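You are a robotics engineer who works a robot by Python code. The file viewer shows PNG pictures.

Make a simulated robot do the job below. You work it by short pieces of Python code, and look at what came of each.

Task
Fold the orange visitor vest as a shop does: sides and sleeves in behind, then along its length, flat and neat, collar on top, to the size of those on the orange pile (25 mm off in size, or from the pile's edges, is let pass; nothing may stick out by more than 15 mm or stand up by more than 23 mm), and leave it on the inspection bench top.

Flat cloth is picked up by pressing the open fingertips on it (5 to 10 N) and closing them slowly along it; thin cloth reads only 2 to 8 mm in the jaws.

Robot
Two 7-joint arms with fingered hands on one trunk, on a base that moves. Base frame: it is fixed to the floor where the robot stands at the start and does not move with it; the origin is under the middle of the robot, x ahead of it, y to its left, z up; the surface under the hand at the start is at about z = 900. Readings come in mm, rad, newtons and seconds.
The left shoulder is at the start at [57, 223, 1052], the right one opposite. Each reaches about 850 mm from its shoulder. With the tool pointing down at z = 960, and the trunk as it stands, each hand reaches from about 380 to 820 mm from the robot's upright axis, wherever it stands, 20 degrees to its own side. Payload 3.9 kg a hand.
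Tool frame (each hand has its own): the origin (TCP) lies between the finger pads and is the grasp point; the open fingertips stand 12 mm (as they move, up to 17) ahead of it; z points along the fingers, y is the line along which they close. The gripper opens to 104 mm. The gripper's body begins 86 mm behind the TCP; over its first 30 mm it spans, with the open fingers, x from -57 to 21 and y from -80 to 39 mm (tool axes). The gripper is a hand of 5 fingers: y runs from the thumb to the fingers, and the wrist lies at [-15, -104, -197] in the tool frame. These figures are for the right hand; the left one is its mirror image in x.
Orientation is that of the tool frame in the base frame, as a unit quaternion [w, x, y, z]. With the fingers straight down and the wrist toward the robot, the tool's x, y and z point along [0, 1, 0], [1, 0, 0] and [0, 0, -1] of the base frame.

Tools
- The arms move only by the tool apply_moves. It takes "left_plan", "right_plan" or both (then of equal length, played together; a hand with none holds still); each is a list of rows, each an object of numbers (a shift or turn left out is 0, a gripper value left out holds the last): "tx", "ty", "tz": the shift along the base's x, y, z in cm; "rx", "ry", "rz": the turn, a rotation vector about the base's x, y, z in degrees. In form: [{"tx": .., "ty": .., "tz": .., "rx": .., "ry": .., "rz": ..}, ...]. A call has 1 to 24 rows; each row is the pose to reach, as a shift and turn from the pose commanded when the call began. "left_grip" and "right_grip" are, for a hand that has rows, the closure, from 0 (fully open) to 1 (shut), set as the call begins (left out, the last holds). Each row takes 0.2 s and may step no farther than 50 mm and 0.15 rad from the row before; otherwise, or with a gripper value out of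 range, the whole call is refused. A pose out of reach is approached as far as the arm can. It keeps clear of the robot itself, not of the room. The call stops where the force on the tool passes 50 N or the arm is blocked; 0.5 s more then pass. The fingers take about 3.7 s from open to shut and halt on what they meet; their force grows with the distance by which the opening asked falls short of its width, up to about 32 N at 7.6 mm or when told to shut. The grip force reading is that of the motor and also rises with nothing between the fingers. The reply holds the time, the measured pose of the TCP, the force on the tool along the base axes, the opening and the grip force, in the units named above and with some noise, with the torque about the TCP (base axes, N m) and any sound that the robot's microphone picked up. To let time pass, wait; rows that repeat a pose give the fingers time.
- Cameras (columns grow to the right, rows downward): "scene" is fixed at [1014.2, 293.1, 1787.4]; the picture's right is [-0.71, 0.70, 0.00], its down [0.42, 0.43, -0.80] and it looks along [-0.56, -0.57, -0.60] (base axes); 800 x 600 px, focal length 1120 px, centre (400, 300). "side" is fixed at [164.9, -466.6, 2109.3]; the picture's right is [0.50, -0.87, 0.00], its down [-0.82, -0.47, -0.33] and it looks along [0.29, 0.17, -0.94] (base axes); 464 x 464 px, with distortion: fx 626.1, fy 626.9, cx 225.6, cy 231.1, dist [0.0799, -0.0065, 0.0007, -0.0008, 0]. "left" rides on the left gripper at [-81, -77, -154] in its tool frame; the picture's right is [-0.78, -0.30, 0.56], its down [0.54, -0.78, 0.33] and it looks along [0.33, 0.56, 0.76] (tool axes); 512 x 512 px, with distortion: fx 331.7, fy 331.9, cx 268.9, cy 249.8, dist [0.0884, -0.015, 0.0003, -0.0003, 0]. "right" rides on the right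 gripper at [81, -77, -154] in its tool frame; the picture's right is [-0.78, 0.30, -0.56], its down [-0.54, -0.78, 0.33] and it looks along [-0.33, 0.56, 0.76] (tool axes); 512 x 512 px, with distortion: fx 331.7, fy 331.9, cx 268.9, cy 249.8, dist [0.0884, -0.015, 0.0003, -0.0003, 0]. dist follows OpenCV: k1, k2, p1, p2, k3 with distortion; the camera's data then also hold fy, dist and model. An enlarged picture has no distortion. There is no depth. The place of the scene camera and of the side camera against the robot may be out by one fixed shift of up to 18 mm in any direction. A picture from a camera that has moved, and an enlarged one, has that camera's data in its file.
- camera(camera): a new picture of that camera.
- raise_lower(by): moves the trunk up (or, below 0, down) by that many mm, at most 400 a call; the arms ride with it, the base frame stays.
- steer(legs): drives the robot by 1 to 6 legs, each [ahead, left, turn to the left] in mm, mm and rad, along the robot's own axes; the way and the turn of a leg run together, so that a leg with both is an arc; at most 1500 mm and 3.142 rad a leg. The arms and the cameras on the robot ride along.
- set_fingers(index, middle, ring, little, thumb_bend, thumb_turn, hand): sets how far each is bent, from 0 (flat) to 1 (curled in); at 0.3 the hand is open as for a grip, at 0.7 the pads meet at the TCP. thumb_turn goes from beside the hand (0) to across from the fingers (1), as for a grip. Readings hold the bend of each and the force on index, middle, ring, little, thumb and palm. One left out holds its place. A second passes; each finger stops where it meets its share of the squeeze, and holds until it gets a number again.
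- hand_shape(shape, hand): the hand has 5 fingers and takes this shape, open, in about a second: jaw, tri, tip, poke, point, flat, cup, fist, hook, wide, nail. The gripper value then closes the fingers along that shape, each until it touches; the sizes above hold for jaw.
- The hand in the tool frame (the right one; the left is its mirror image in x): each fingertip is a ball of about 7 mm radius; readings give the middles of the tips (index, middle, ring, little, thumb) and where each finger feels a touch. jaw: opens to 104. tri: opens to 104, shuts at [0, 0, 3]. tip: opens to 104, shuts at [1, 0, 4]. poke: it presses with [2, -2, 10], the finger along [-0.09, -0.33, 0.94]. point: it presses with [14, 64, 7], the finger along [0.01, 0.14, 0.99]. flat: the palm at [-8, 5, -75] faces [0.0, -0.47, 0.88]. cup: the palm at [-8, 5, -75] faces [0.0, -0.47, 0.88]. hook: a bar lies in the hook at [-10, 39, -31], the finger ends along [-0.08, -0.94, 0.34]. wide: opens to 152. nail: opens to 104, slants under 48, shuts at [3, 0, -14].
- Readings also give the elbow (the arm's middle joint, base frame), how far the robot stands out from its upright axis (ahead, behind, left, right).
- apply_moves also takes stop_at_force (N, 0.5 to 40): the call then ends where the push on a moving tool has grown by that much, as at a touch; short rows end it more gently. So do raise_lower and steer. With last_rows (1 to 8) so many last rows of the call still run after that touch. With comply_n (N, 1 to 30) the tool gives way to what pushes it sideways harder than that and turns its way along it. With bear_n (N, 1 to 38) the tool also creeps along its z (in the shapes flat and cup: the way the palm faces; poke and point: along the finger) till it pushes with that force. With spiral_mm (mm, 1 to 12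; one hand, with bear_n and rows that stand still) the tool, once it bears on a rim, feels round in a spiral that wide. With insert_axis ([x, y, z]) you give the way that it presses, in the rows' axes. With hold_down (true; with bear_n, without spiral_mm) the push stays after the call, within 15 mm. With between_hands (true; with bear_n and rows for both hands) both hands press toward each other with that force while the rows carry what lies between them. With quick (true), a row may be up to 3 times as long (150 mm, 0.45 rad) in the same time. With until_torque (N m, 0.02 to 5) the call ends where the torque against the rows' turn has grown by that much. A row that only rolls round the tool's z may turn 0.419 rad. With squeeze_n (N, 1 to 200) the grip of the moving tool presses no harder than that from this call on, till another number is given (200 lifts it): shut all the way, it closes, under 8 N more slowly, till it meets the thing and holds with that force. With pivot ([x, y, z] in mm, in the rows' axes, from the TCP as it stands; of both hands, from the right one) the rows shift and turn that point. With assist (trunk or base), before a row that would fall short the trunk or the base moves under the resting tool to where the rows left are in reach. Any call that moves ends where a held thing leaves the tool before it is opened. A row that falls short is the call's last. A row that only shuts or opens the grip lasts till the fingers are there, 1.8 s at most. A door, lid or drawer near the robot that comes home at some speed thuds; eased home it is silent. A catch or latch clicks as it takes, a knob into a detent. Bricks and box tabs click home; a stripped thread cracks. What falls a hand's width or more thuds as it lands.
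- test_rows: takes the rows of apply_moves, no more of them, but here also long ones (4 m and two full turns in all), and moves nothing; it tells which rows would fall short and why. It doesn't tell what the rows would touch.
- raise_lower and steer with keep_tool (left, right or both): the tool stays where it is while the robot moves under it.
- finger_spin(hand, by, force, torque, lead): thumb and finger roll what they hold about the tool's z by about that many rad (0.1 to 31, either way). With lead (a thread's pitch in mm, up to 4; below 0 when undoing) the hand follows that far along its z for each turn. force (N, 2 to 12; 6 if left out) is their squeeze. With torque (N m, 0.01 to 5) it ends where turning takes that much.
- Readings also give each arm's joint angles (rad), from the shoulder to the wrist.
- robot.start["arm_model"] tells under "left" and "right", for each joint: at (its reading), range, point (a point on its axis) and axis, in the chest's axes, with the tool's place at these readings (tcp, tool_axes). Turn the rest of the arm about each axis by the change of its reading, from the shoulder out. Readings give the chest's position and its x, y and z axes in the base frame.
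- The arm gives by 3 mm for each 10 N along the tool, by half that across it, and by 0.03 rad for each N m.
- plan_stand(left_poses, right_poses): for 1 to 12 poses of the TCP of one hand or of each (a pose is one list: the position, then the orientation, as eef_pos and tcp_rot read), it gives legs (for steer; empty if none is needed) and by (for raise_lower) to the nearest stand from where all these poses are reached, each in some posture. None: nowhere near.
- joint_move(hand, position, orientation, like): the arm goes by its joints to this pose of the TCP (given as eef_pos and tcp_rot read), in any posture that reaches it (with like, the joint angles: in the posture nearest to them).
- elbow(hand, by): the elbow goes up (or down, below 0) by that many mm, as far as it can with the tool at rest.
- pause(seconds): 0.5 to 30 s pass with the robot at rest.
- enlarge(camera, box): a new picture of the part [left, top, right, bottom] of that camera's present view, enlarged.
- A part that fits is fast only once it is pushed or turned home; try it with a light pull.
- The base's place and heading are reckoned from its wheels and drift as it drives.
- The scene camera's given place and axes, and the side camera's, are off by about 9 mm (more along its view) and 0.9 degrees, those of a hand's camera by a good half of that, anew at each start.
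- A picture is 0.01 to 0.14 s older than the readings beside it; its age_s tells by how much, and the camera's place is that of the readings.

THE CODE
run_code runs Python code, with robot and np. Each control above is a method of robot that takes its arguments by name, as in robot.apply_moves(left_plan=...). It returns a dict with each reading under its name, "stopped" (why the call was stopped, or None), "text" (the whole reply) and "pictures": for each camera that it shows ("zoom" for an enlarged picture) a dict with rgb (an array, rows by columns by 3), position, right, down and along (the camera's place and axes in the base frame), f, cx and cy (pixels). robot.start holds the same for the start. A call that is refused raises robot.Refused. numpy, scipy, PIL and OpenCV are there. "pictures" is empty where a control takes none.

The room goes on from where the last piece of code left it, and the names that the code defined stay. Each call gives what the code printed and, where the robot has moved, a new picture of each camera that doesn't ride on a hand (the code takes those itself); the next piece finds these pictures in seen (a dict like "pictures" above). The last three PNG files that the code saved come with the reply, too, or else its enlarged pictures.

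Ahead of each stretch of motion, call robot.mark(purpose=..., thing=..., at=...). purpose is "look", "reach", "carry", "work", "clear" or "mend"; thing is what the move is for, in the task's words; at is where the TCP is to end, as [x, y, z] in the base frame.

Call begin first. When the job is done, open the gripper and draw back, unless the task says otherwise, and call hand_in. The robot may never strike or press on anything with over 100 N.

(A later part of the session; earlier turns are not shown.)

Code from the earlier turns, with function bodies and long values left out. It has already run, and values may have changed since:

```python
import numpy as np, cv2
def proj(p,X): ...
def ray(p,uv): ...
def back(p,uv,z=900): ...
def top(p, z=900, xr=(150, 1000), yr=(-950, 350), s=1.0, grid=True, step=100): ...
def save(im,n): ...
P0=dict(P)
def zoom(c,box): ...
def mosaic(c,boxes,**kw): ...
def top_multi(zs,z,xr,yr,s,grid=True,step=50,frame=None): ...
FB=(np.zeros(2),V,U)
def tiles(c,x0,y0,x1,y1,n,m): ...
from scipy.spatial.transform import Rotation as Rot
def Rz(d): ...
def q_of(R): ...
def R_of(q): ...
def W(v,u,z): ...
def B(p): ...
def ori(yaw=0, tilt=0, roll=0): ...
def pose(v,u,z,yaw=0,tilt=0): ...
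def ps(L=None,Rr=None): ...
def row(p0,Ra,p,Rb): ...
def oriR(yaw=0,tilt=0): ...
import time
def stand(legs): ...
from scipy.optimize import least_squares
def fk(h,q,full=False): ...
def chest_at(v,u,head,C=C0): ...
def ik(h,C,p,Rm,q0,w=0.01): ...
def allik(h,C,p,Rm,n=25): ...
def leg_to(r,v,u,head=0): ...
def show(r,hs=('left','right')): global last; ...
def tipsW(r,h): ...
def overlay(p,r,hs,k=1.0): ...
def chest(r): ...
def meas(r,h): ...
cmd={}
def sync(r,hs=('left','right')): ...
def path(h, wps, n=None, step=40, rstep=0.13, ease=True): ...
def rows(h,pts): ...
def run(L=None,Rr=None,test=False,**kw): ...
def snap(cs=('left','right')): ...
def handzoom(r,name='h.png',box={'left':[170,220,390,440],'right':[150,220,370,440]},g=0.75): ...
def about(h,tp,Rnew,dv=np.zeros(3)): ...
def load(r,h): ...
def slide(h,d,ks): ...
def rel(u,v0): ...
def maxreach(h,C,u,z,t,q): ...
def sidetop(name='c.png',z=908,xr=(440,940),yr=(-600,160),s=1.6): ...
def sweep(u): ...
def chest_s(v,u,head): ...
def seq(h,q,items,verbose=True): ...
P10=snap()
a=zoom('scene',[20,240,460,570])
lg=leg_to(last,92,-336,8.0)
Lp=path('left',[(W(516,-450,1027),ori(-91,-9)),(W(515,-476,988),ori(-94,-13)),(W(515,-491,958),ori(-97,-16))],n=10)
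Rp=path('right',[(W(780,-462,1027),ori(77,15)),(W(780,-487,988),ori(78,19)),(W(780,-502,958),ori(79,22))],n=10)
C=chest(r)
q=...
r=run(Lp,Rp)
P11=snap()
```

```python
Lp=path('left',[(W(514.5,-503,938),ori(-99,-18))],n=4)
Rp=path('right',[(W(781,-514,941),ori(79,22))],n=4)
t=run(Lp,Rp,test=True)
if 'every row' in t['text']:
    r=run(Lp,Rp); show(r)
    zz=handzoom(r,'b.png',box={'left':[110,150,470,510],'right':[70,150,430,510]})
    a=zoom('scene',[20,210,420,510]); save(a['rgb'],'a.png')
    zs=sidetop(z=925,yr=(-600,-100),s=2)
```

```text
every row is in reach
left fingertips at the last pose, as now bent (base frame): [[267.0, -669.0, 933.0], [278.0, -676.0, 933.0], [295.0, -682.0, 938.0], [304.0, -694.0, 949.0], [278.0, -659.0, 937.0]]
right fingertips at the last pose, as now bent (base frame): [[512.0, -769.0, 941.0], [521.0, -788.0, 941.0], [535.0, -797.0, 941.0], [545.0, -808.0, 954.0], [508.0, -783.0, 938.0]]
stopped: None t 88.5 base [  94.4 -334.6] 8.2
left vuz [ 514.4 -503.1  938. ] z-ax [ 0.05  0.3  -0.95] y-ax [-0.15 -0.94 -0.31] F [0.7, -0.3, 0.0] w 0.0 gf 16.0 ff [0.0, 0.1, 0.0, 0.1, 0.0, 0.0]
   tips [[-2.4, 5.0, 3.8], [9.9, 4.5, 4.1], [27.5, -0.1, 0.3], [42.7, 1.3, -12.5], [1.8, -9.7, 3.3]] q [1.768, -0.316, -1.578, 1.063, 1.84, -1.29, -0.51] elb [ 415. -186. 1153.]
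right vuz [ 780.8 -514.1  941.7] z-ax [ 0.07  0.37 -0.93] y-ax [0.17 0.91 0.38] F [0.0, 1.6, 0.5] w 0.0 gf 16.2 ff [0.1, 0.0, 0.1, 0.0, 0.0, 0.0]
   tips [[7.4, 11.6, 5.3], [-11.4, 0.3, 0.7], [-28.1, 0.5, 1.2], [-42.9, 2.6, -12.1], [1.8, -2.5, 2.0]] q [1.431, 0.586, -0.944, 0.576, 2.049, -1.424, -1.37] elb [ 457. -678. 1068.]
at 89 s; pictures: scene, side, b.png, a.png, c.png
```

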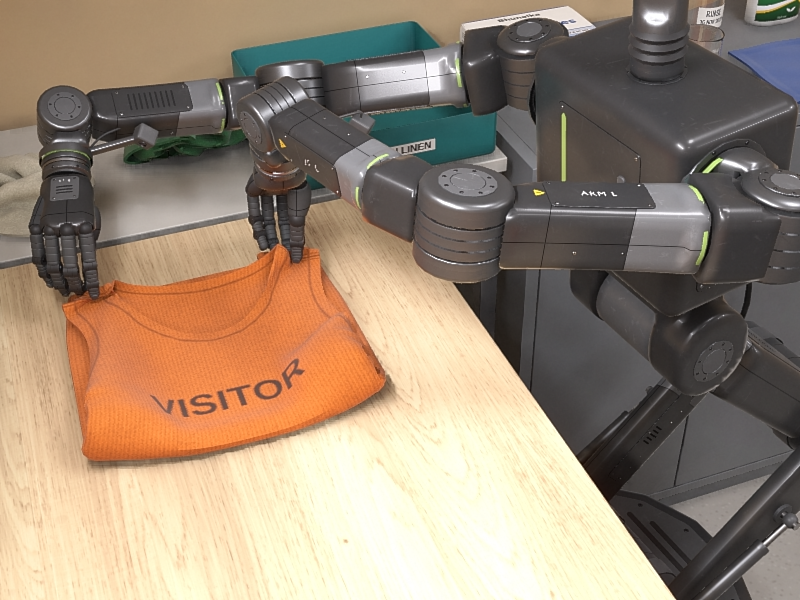

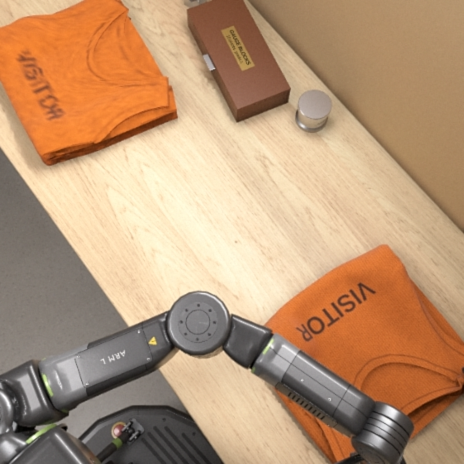

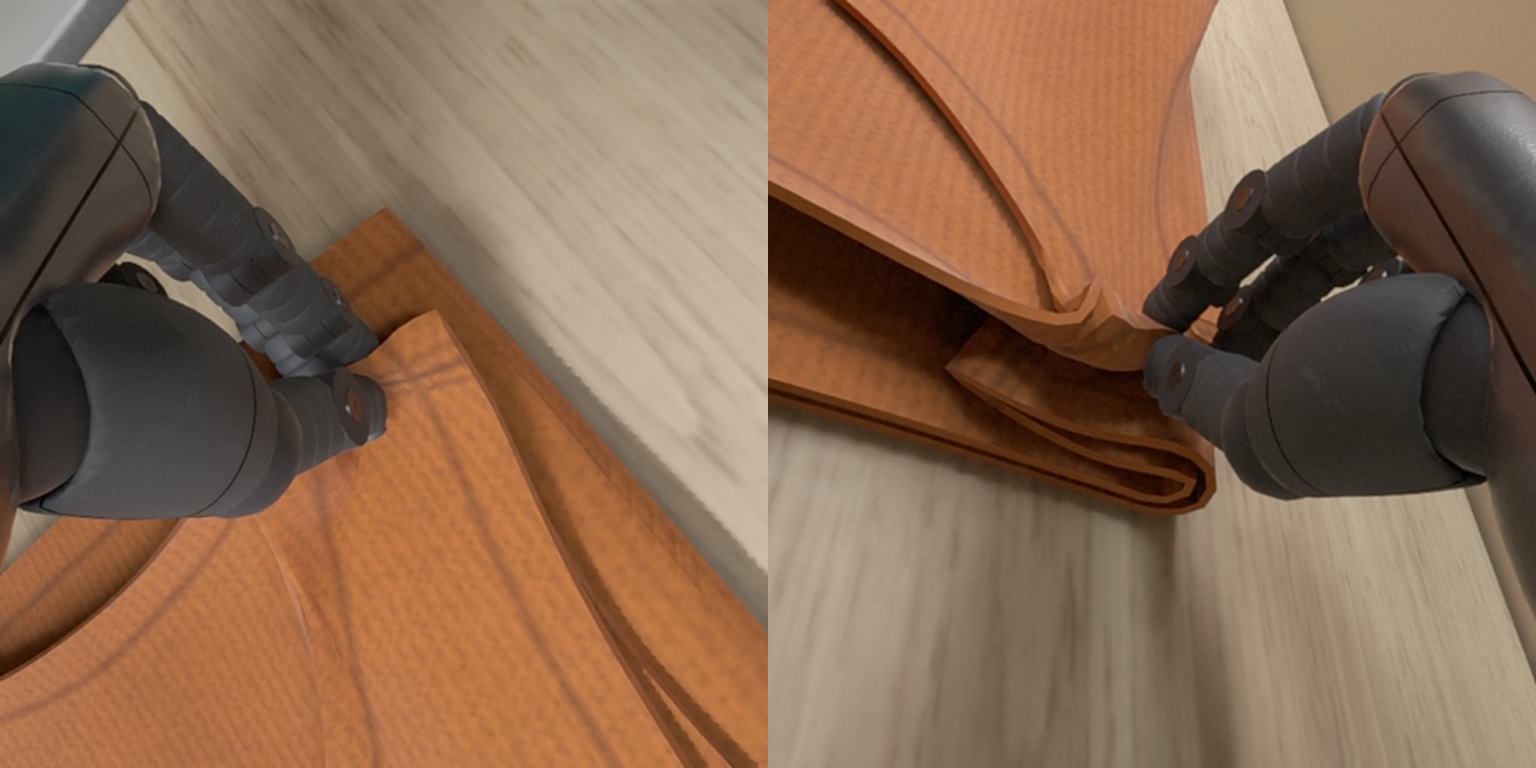

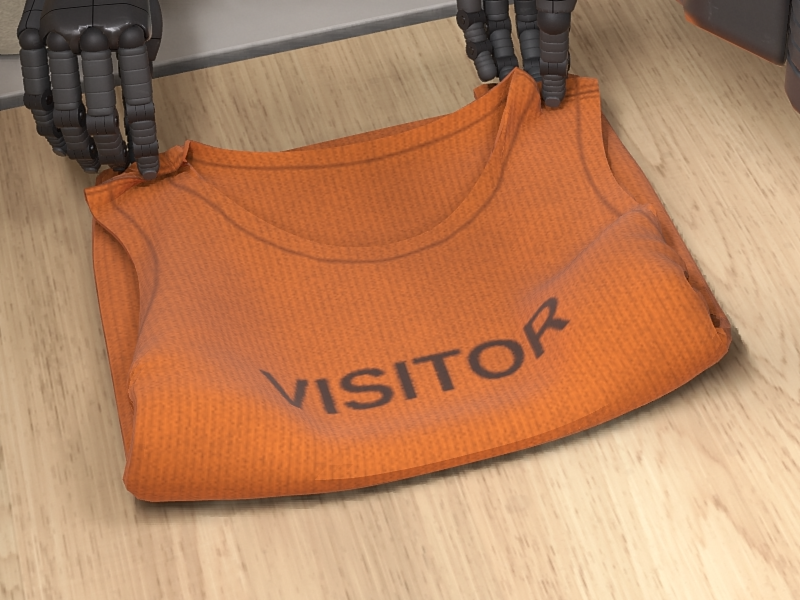

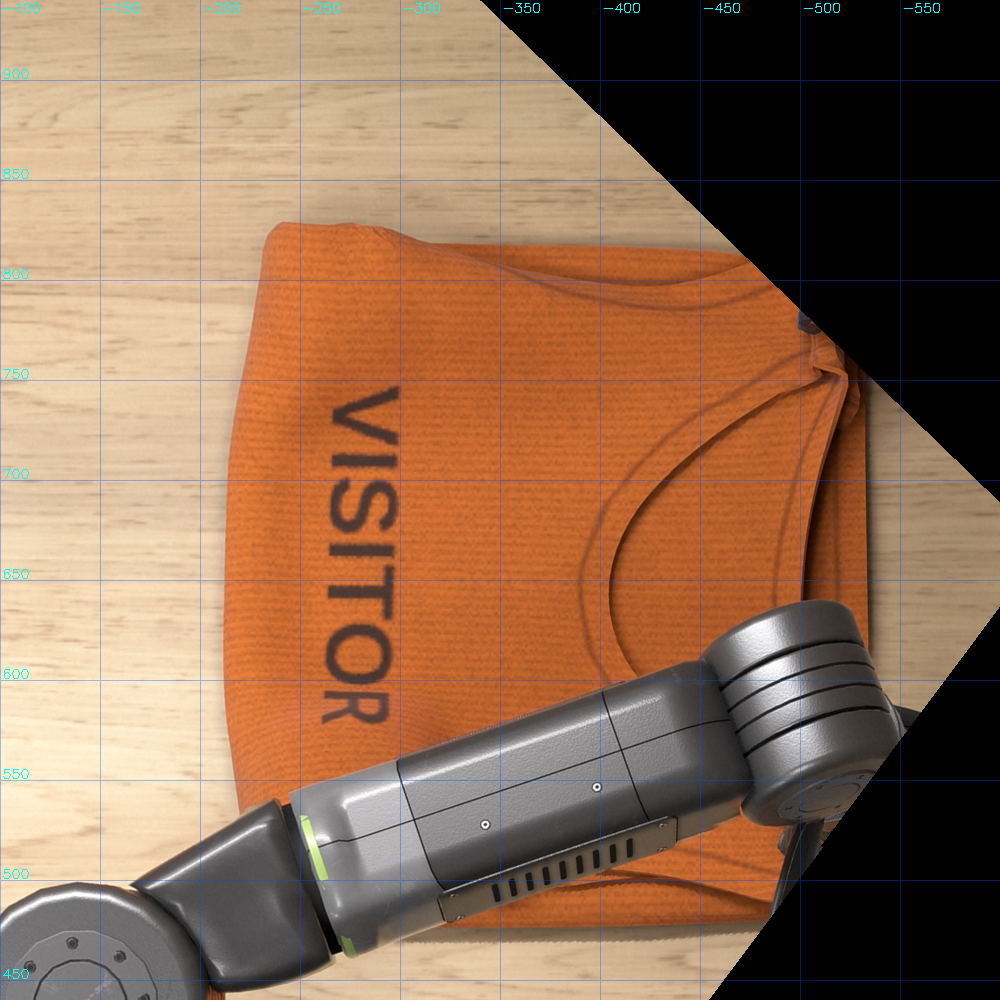

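```python
robot.mark(purpose='clear',thing='orange visitor vest, shoulders',at=[float(a) for a in W(760,-520,1010)])
Lp=[(W(514.5,-503-du,938+dz),ori(y,t)) for du,dz,y,t in [(2,1,-99,-18),(5,3,-99,-17),(8,5,-99,-15),(11,7,-98,-13),(13,10,-97,-11),(15,16,-96,-8),(16,28,-94,-5),(14,44,-91,-2),(9,60,-88,0),(4,72,-85,0)]]
Rp=[(W(781-dv,-514-du,941+dz),ori(y,t)) for dv,du,dz,y,t in [(0,3,0,79,19),(0,7,0,79,15),(0,12,0,79,11),(0,17,0,78,7),(0,22,1,78,4),(1,26,6,77,2),(3,28,18,76,1),(7,26,36,74,0),(12,20,55,72,0),(17,13,69,70,0)]]
t=run(Lp,Rp,test=True)
if 'every row' in t['text']:
    r=run(Lp,Rp,left_grip=0.64,right_grip=0.64); show(r)
    P12=snap()
    save(np.hstack([cv2.resize(P12[c]['rgb'],(768,768),interpolation=cv2.INTER_CUBIC) for c in ('left','right')]),'h.png')
    a=zoom('scene',[20,210,420,510]); save(a['rgb'],'a.png')
    zs=sidetop(z=920,yr=(-600,-100),s=2)
```

```text
every row is in reach
left fingertips at the last pose, as now bent (base frame): [[266.0, -674.0, 1006.0], [278.0, -679.0, 1006.0], [296.0, -679.0, 1010.0], [310.0, -686.0, 1022.0], [274.0, -662.0, 1006.0]]
right fingertips at the last pose, as now bent (base frame): [[492.0, -775.0, 1005.0], [499.0, -795.0, 1009.0], [511.0, -806.0, 1009.0], [523.0, -815.0, 1022.0], [486.0, -789.0, 1008.0]]
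stopped: None t 91.3 base [  94.4 -334.6] 8.2
left vuz [ 514.8 -507.3 1009.5] z-ax [ 0.  0. -1.] y-ax [ 0.09 -1.    0.  ] F [0.1, -0.1, -0.1] w 37.8 gf 0.0 ff [0.0, 0.0, 0.1, 0.0, 0.0, 0.0]
   tips [[-6.1, 26.0, 3.8], [11.2, 26.0, 3.7], [26.9, 26.9, -0.4], [42.7, 27.1, -11.1], [0.0, -27.1, 2.9]] q [1.815, -0.096, -1.477, 1.344, 1.82, -1.044, -0.188] elb [ 422. -114. 1172.]
right vuz [ 763.2 -527.5 1009.7] z-ax [ 0. -0. -1.] y-ax [ 0.34  0.94 -0.  ] F [0.0, 0.2, -0.1] w 36.8 gf 0.0 ff [0.0, 0.0, 0.0, 0.0, 0.0, 0.0]
   tips [[5.9, 26.2, 4.3], [-11.5, 26.2, 4.6], [-28.2, 26.4, -0.5], [-42.8, 27.3, -11.9], [0.0, -27.8, 2.7]] q [1.658, 0.653, -1.175, 0.848, 1.805, -1.457, -0.883] elb [ 455. -694. 1127.]
at 91 s; pictures: scene, side, h.png, a.png, c.png
```

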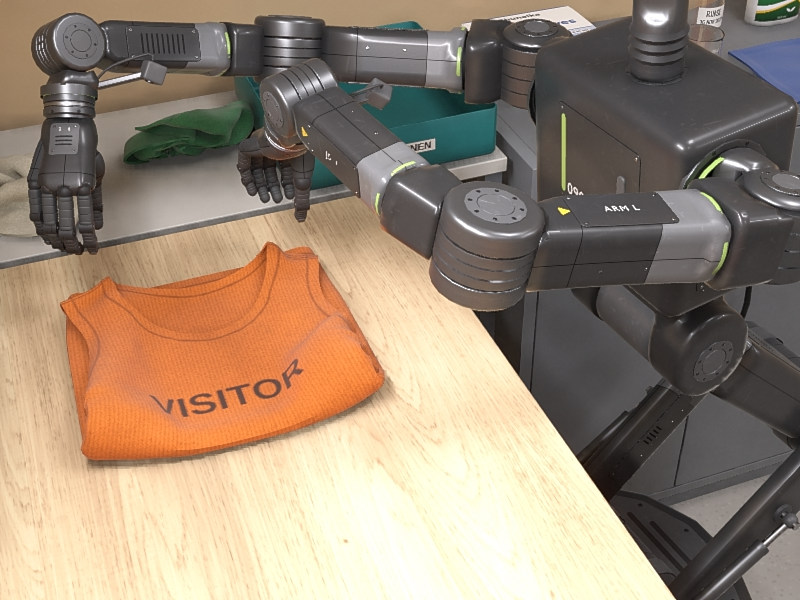

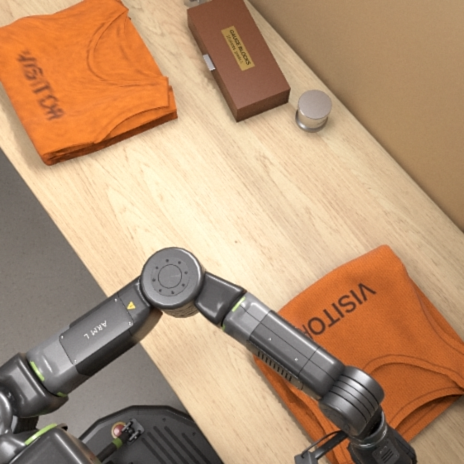

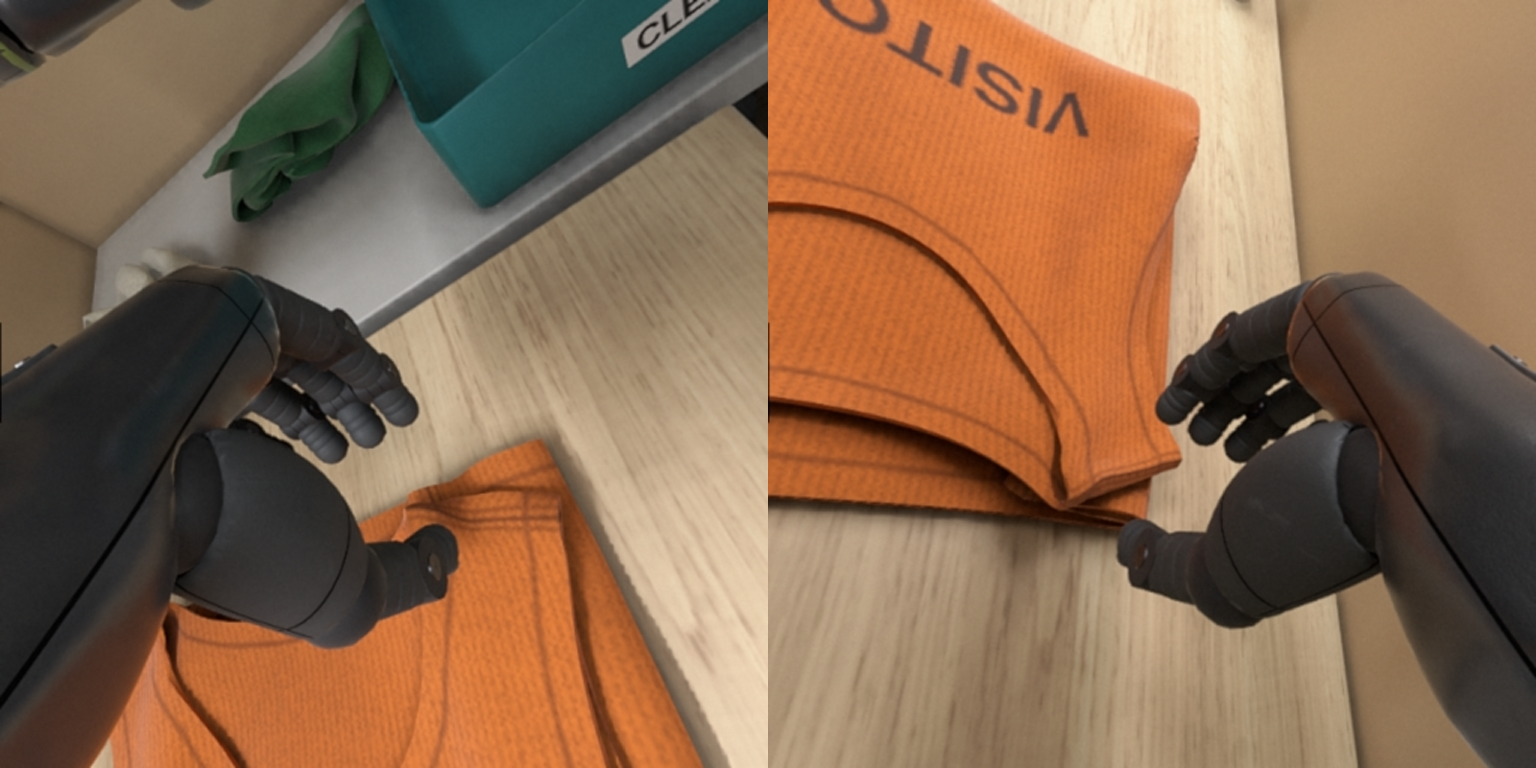

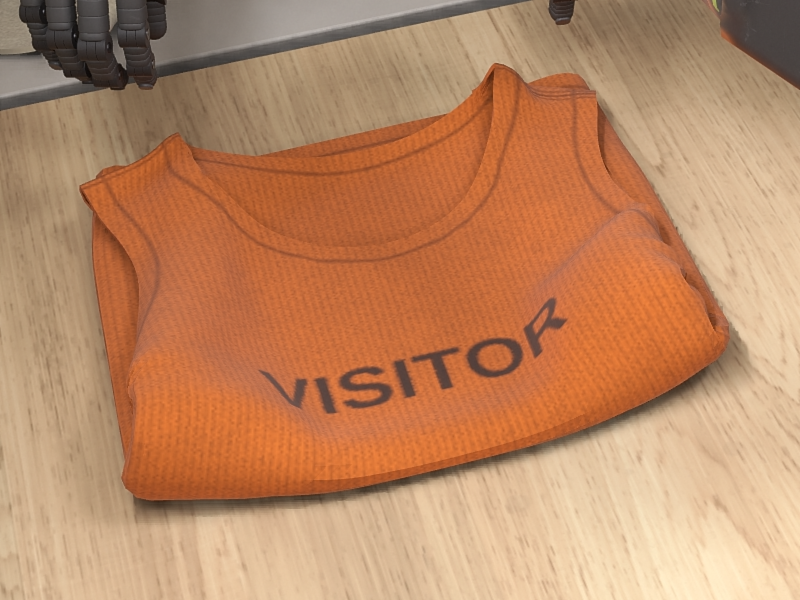

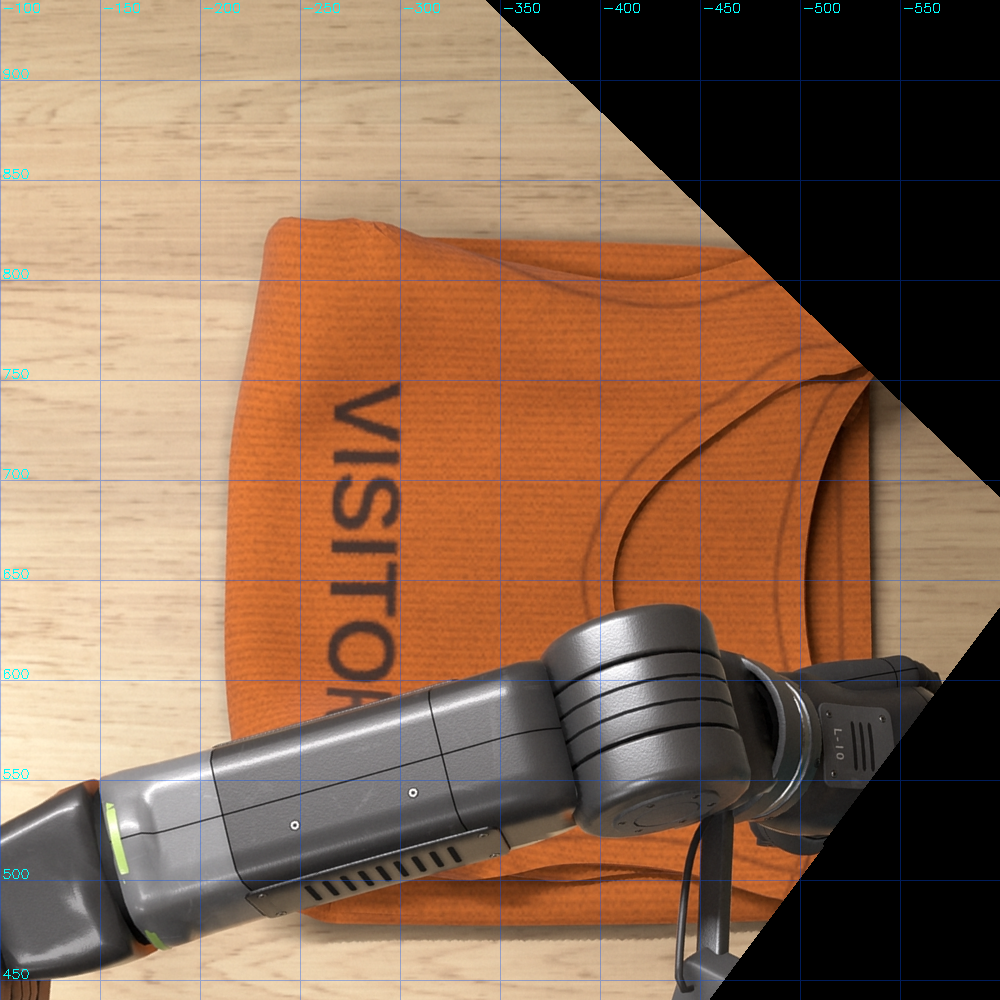

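```python
zsC=tiles('scene',0,180,700,600,3,2); Cn=robot.camera(camera='scene')['pictures']['scene']
zsS=tiles('side',100,60,464,464,3,3); Sn=robot.camera(camera='side')['pictures']['side']
def corr(p,x):
    q=dict(p); Rm=Rot.from_rotvec(x[3:]).as_matrix()
    q['position']=p['position']+x[:3]
    for k in ('right','down','along'): q[k]=Rm@p[k]
    return q
# first guess from the flat vest
sc=P0['scene']
pairs=[((402,-146),(383,-170)),((906,-146),(899,-171)),((400,-538),(376,-586)),((760,-538),(748,-582)),((504,15),(486,0))]
Xw=np.array([W(*a,902) for a,b in pairs]); uv=proj(sc,np.array([W(*b,902) for a,b in pairs]))
def fitc(Xw,uv,x0,w=1):
    return least_squares(lambda x:np.r_[w*(proj(corr(sc,x),Xw)-uv).ravel(),x[:3]/15,x[3:]/0.02],x0,loss='soft_l1').x
xs=fitc(Xw,uv,np.zeros(6)); print(xs,(proj(corr(sc,xs),Xw)-uv).round(1).ravel())
xr,yr,s=(320,980),(-680,100),1.5
for it in range(2):
    A=top_multi(zsS,900,xr,yr,s,False,frame=FB); Bm=top_multi([corr(z,xs) for z in zsC],900,xr,yr,s,False,frame=FB)
    def wood(im): 
        f=im.astype(float); return (f[...,2]>0.55*f[...,0])&(f[...,0]>140)&(f[...,0]>f[...,2]+15)
    def hp(im):
        g=im.astype(np.float32).mean(2); return cv2.GaussianBlur(g,(0,0),1.3)-cv2.GaussianBlur(g,(0,0),6)
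    m=wood(A)&wood(Bm); a,b=hp(A),hp(Bm); XX=[];UU=[];dd=[]
    for i in range(60,A.shape[0]-60,35):
        for j in range(70,A.shape[1]-70,50):
            if m[i-45:i+45,j-60:j+60].mean()>0.99:
                res=cv2.matchTemplate(b[i-42:i+42,j-57:j+57],a[i-30:i+30,j-45:j+45],cv2.TM_CCOEFF_NORMED); _,mx,_,loc=cv2.minMaxLoc(res)
                if mx>0.6:
                    di,dj=loc[1]-12,loc[0]-12; v,u=xr[1]-i/s,yr[1]-j/s
                    XX.append(W(v,u,900)); UU.append(proj(corr(sc,xs),W(v-di/s,u-dj/s,900))); dd.append((di,dj))
    XX=np.array(XX);UU=np.array(UU); xs=fitc(XX,UU,xs,2); print(len(XX),np.abs(dd).mean(0),xs,np.abs(proj(corr(sc,xs),XX)-UU).mean())
def pair(z,zsS,zsC,xr=(450,860),yr=(-580,-170),s=1.9):
    return np.hstack([top_multi(zsS,z,xr,yr,s,frame=FB),top_multi([corr(q,xs) for q in zsC],z,xr,yr,s,frame=FB)])
save(pair(920,zsS,zsC),'a.png')
print(B(corr(sc,xs)['position']),B(Sn['position']))
```

```text
[  3.43 -18.83  -5.28   0.02  -0.01  -0.  ] [ 1.   0.   0.3  0.8  0.7  0.9 -0.7 -0.7 -2.3 -0.9]
72 [2.53 1.97] [-11.84   8.87 -19.98  -0.01  -0.01   0.01] 0.1765028845870792
72 [0.07 0.1 ] [-11.91   9.24 -20.22  -0.01  -0.01   0.01] 0.0638686674315119
[ 798.6   676.92 1767.18] [ 337.24 -362.05 2109.3 ]
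at 91 s; pictures: a.png
```

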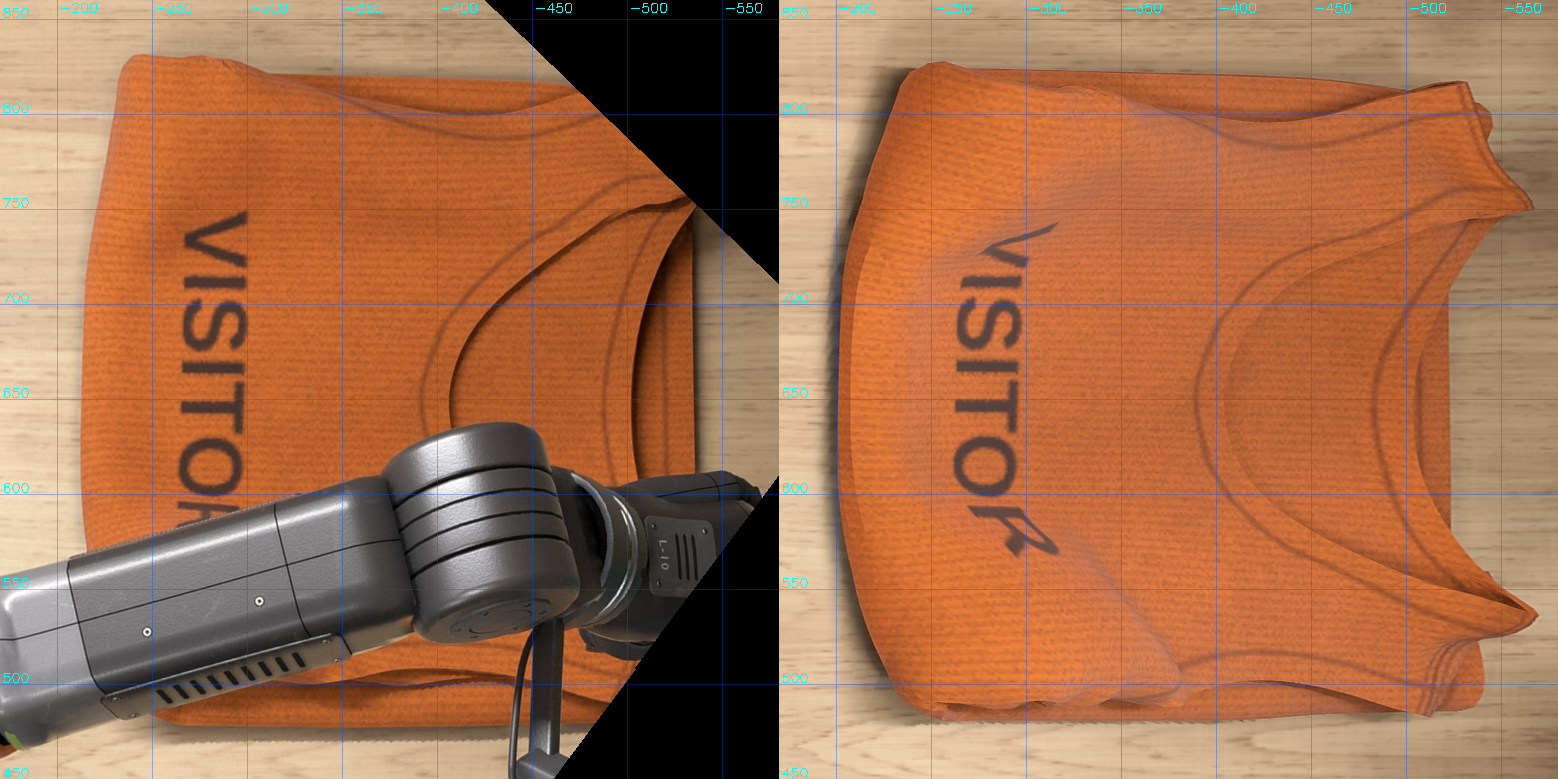

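```python
def heightmap(A_list,B_list,xr=(460,850),yr=(-560,-190),s=1.5,zs=np.arange(898,976,1.0),sig=7):
    best=None; sc_=[]
    def hp(im):
        g=im.astype(np.float32).mean(2); return cv2.GaussianBlur(g,(0,0),0.9)-cv2.GaussianBlur(g,(0,0),4)
    for z in zs:
        a=hp(top_multi(A_list,z,xr,yr,s,False,frame=FB)); b=hp(top_multi(B_list,z,xr,yr,s,False,frame=FB))
        a=a/np.sqrt(cv2.GaussianBlur(a*a,(0,0),5)+0.5); b=b/np.sqrt(cv2.GaussianBlur(b*b,(0,0),5)+0.5)
        G=lambda x:cv2.GaussianBlur(x,(0,0),sig)
        sc_.append(G(a*b)/np.sqrt(G(a*a)*G(b*b)+1e-6))
    sc_=np.array(sc_); k=sc_.argmax(0); return zs[k]-900,sc_.max(0),sc_
def showh(H,Q,name,xr=(460,850),yr=(-560,-190),s=1.5,thr=0.35):
    im=cv2.applyColorMap(np.clip(H/70*255,0,255).astype(np.uint8),cv2.COLORMAP_JET)[...,::-1].copy(); im[Q<thr]=60
    im=cv2.resize(im,None,fx=1.7,fy=1.7,interpolation=cv2.INTER_NEAREST)
    for v in range(xr[0]+10,xr[1],20):
        for u in range(yr[0]+10,yr[1],20):
            i,j=int((xr[1]-v)*s),int((yr[1]-u)*s)
            if Q[i,j]>thr: cv2.putText(im,str(int(H[i,j])),(int(j*1.7)-8,int(i*1.7)+4),0,0.45,(255,255,255) if H[i,j]<20 or H[i,j]>55 else (0,0,0),1)
    for v in range(500,xr[1],50): cv2.putText(im,'v%d'%v,(0,int((xr[1]-v)*s*1.7)),0,0.45,(255,0,255),1)
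    for u in range(-550,yr[1],50): cv2.putText(im,'u%d'%u,(int((yr[1]-u)*s*1.7)-20,12),0,0.45,(255,0,255),1)
    save(im,name)
def fixedviews():
    S=tiles('side',230,230,464,464,3,3); Cc=tiles('scene',40,220,410,480,3,3)
    return S,[corr(q,xs) for q in Cc]
Sv,Cv=fixedviews()
t0=time.time(); H,Q,_=heightmap(Sv,Cv); showh(H,Q,'a.png'); print(time.time()-t0)
a=zoom('scene',[270,290,410,410]); b=zoom('scene',[50,340,190,470]); save(np.hstack([a['rgb'],b['rgb']]),'b.png')
```

```text
19.769954681396484
at 91 s; pictures: a.png, b.png
```

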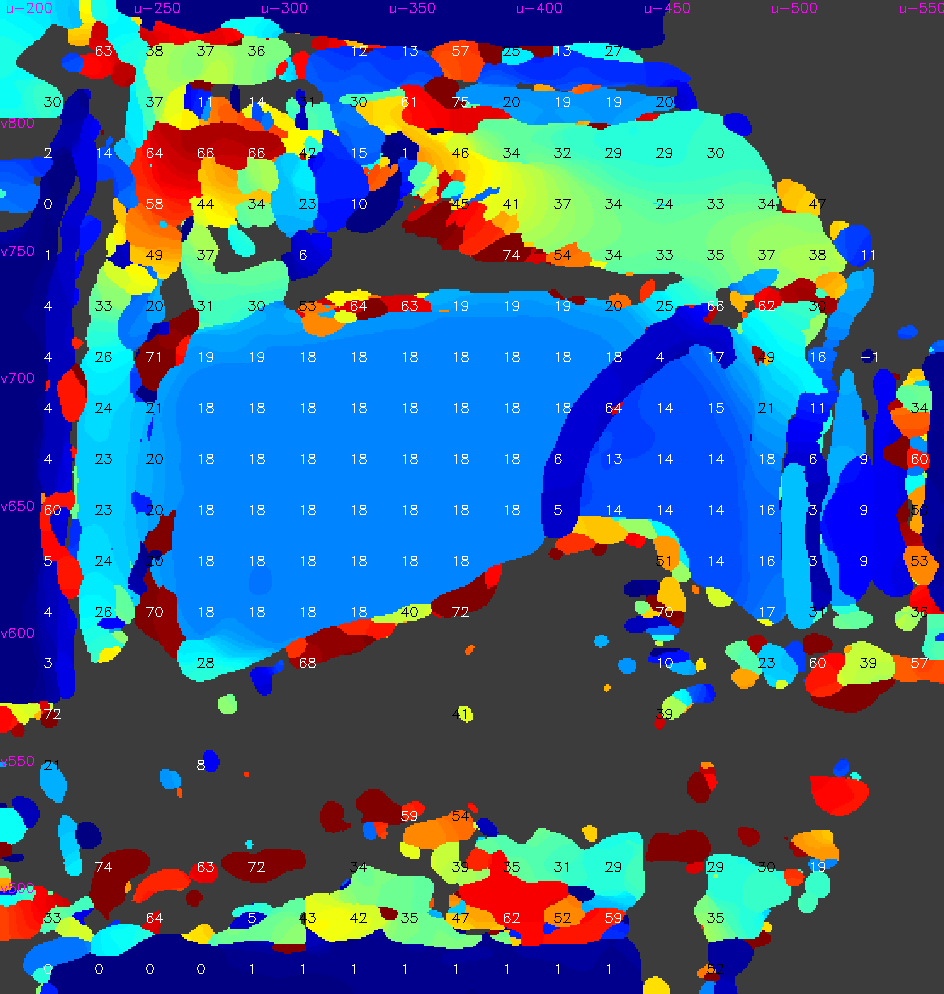

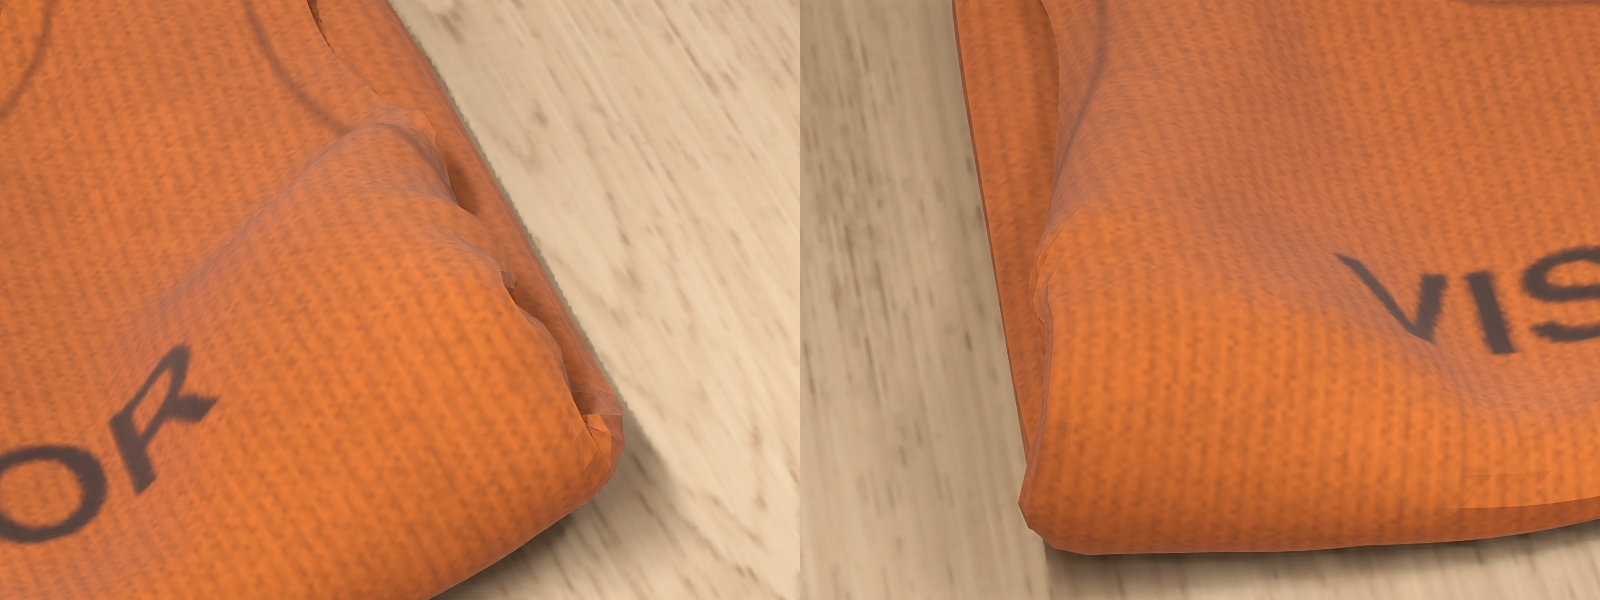

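```python
PALM={'left':np.array([8,5,-75.]),'right':np.array([-8,5,-75.])}
def palm(h,v,u,z,yaw,tilt=28):
    Rm=ori(yaw,tilt); return (W(v,u,z)-Rm@PALM[h],Rm)
robot.mark(purpose='work',thing='orange visitor vest, press near fold corner flat',at=[float(a) for a in palm('left',522,-275,945,-55)[0]])
Lp=path('left',[palm('left',520,-340,1050,-66,16),palm('left',515,-268,1000,-55)],n=12)
t=run(Lp,test=True)
C=chest(last); q=np.array(last['left_joint angles'])
for p,Rm in Lp+[palm('left',522,-275,935,-55)]: q,e,er,pts=ik('left',C,p,Rm,q); print(B(p).round(),round(e,1),q,pts[3].round(),pts[5].round())
```

```text
every row is in reach
left fingertips at the last pose, as now bent (base frame): [[363.0, -509.0, 940.0], [379.0, -505.0, 940.0], [395.0, -501.0, 944.0], [409.0, -493.0, 955.0], [359.0, -461.0, 916.0]]
[ 515. -493. 1007.] 0.0 [ 1.8  -0.04 -1.48  1.41  1.79 -1.01 -0.15] [ 424.  -96. 1168.] [ 516. -383. 1202.]
[ 515. -477. 1003.] 0.0 [ 1.78  0.03 -1.48  1.5   1.74 -0.97 -0.09] [ 423.  -72. 1162.] [ 511. -360. 1194.]
[ 516. -457.  999.] 0.0 [ 1.76  0.11 -1.48  1.6   1.68 -0.93 -0.03] [ 420.  -46. 1153.] [ 505. -335. 1186.]
[ 517. -436.  994.] 0.0 [ 1.73  0.2  -1.47  1.69  1.61 -0.9   0.04] [ 414.  -17. 1143.] [ 498. -307. 1176.]
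[ 517. -413.  989.] 0.0 [ 1.69  0.29 -1.46  1.78  1.54 -0.86  0.1 ] [ 405.   11. 1131.] [ 490. -278. 1165.]
[ 518. -390.  984.] 0.0 [ 1.65  0.39 -1.45  1.86  1.47 -0.83  0.16] [ 393.   39. 1118.] [ 482. -249. 1154.]
[ 519. -366.  978.] 0.0 [ 1.61  0.48 -1.44  1.94  1.41 -0.79  0.21] [ 378.   65. 1108.] [ 473. -221. 1142.]
[ 520. -348.  969.] 0.0 [ 1.56  0.56 -1.44  2.    1.31 -0.73  0.26] [ 363.   87. 1094.] [ 464. -197. 1125.]
[ 522. -333.  958.] 0.0 [ 1.5   0.62 -1.44  2.05  1.2  -0.68  0.32] [ 347.  104. 1078.] [ 454. -178. 1105.]
[ 524. -319.  948.] 0.0 [ 1.43  0.68 -1.42  2.09  1.09 -0.64  0.37] [ 331.  118. 1062.] [ 446. -162. 1086.]
[ 525. -307.  939.] 0.0 [ 1.37  0.73 -1.4   2.12  1.   -0.6   0.41] [ 316.  128. 1048.] [ 438. -148. 1070.]
[ 526. -298.  931.] 0.0 [ 1.31  0.77 -1.38  2.13  0.92 -0.57  0.45] [ 303.  136. 1037.] [ 432. -138. 1057.]
[ 533. -305.  866.] 0.0 [ 1.16  0.72 -1.42  2.04  0.78 -0.48  0.42] [299. 123. 998.] [ 439. -145.  992.]
at 91 s; pictures: scene, side
```

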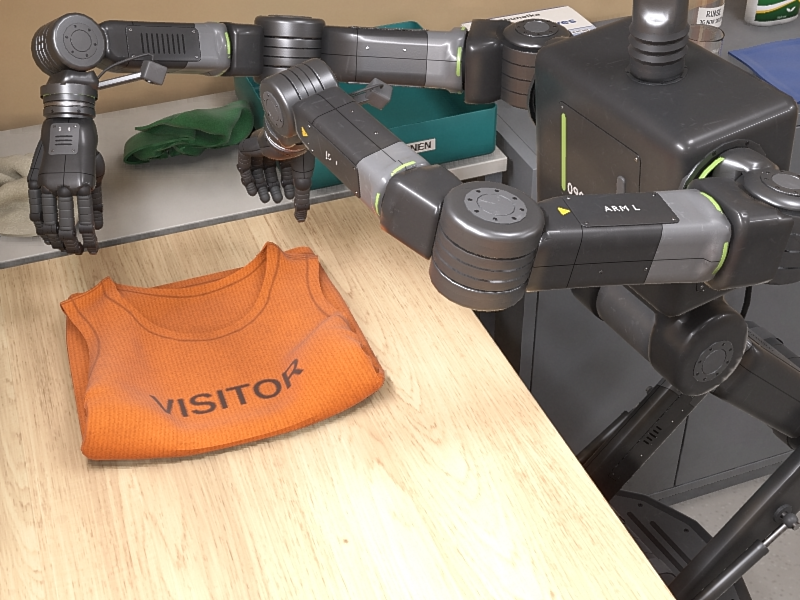

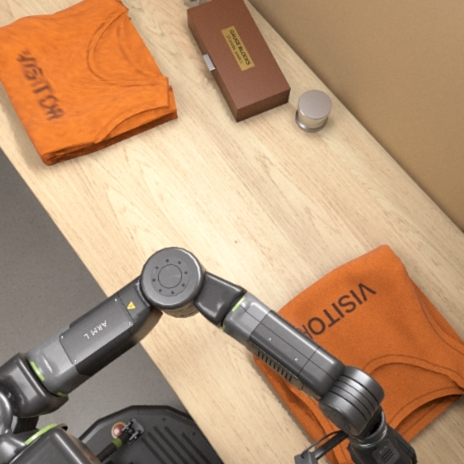

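```python
r=robot.hand_shape(shape='flat',hand='left'); show(r,['left'])
r=run(Lp); show(r,['left'])
print([B(t).round().tolist() for t in tipsW(r,'left')])
P13=snap(['left']); print(B(P13['left']['position']))
save(cv2.resize(P13['left']['rgb'],(1024,1024),interpolation=cv2.INTER_CUBIC),'h.png')
```

```text
stopped: None t 92.2 base [  94.4 -334.6] 8.2
left vuz [ 514.3 -507.2 1009.9] z-ax [ 0.  0. -1.] y-ax [ 0.09 -1.    0.  ] F [0.1, -0.4, -0.1] w 96.0 gf 0.1 ff [0.0, 0.1, 0.0, 0.1, 0.0, 0.0]
   tips [[-10.5, 93.2, -20.6], [11.1, 100.9, -14.3], [32.0, 94.7, -21.1], [54.1, 70.4, -32.5], [-45.1, 53.7, -47.1]] q [1.817, -0.096, -1.477, 1.344, 1.82, -1.045, -0.188] elb [ 422. -114. 1172.]
stopped: None t 95.1 base [  94.4 -334.6] 8.2
left vuz [ 525.5 -297.4  931.6] z-ax [ 0.27 -0.39 -0.88] y-ax [ 0.51 -0.72  0.47] F [-0.2, 0.3, 0.0] w 96.0 gf 0.1 ff [0.1, 0.0, 0.0, 0.1, 0.0, 0.0]
   tips [[-11.1, 95.3, -24.0], [10.8, 105.5, -19.6], [32.1, 93.6, -20.4], [54.7, 76.0, -35.6], [-40.0, 56.7, -47.0]] q [1.415, 0.782, -1.51, 2.138, 0.874, -0.494, 0.552] elb [ 305.  139. 1062.]
[[558.0, -363.0, 998.0], [583.0, -360.0, 999.0], [594.0, -338.0, 994.0], [599.0, -307.0, 999.0], [509.0, -343.0, 1000.0]]
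[ 377.91 -227.37 1031.7 ]
at 95 s; pictures: scene, side, h.png
```

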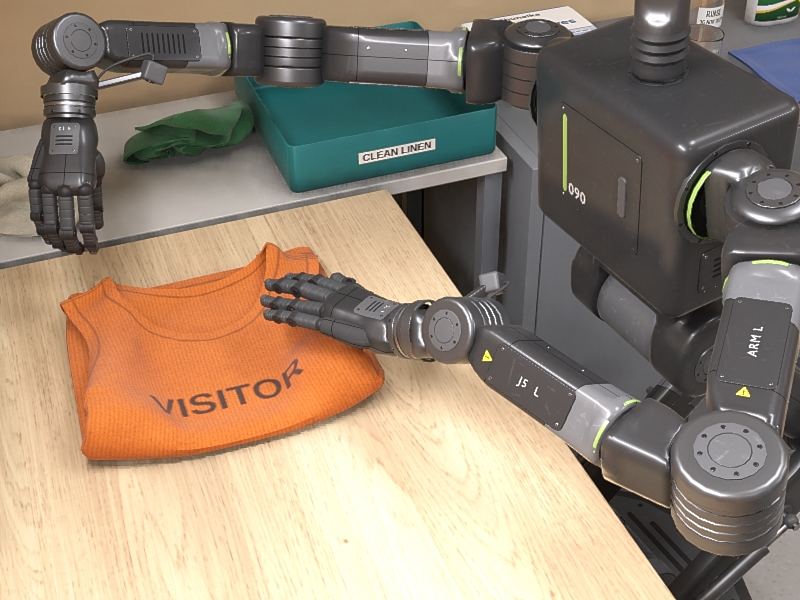

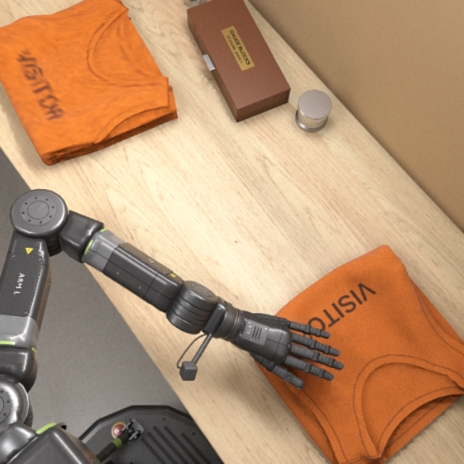

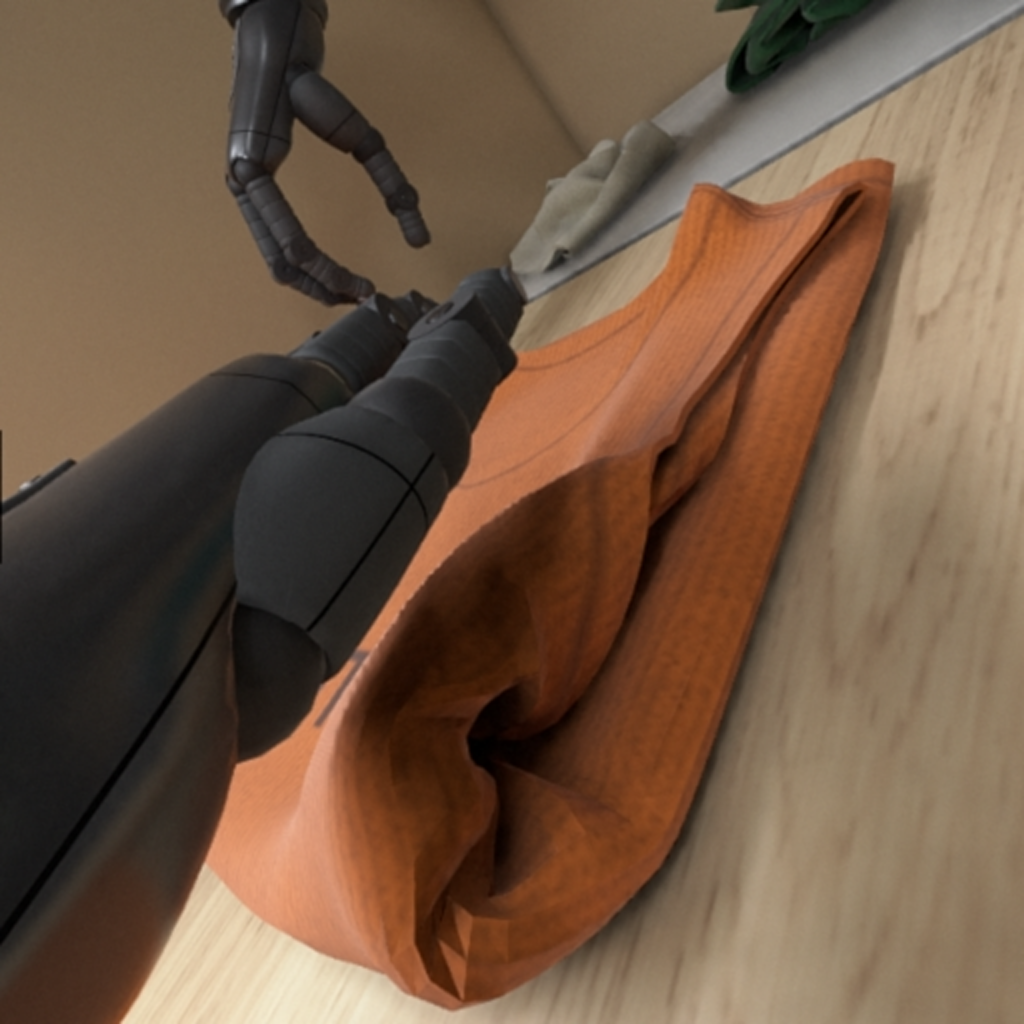

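```python
Lp=path('left',[palm('left',519,-276,958,-55)],n=5)
r=run(Lp,stop_at_force=8); show(r,['left'])
r=run([cmd['left']]*14,bear_n=18); show(r,['left'])
def palmz(r,h):
    p,Rm=meas(r,h); return B(p+Rm@PALM[h]).round(1)
print(palmz(r,'left'),load(r,'left'))
P14=snap(['left'])
save(cv2.resize(P14['left']['rgb'],(1024,1024),interpolation=cv2.INTER_CUBIC),'h.png')
a=zoom('scene',[40,220,460,535]); save(a['rgb'],'a.png')
```

```text
stopped: None t 97.5 base [  94.4 -334.6] 8.2
left vuz [ 529.7 -305.9  889.3] z-ax [ 0.27 -0.39 -0.88] y-ax [ 0.51 -0.72  0.47] F [-0.1, 0.2, 0.1] w 96.0 gf 0.1 ff [0.1, 0.1, 0.1, 0.0, 0.0, 0.1]
   tips [[-11.1, 95.3, -24.0], [10.8, 105.5, -19.6], [32.3, 94.9, -20.3], [54.7, 76.0, -35.6], [-40.0, 56.7, -47.0]] q [1.314, 0.74, -1.531, 2.079, 0.744, -0.452, 0.574] elb [ 307.  129. 1035.]
stopped: None t 100.9 base [  94.4 -334.6] 8.2
left vuz [ 529.6 -306.1  856.5] z-ax [ 0.27 -0.4  -0.88] y-ax [ 0.5  -0.72  0.48] F [-0.1, 0.4, 17.8] w 0.0 gf 0.0 ff [0.1, 0.0, 0.0, 0.0, 0.1, 0.0]
   tips [[-11.8, 96.5, -25.4], [10.8, 105.5, -19.6], [32.1, 96.8, -23.8], [54.5, 75.6, -36.4], [-41.0, 57.4, -47.3]] q [1.218, 0.73, -1.529, 2.03, 0.665, -0.394, 0.553] elb [ 301.  126. 1011.]
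[ 518.1 -275.4  924.6] [-3.7  1.5 17.8]
at 101 s; pictures: scene, side, h.png, a.png
```

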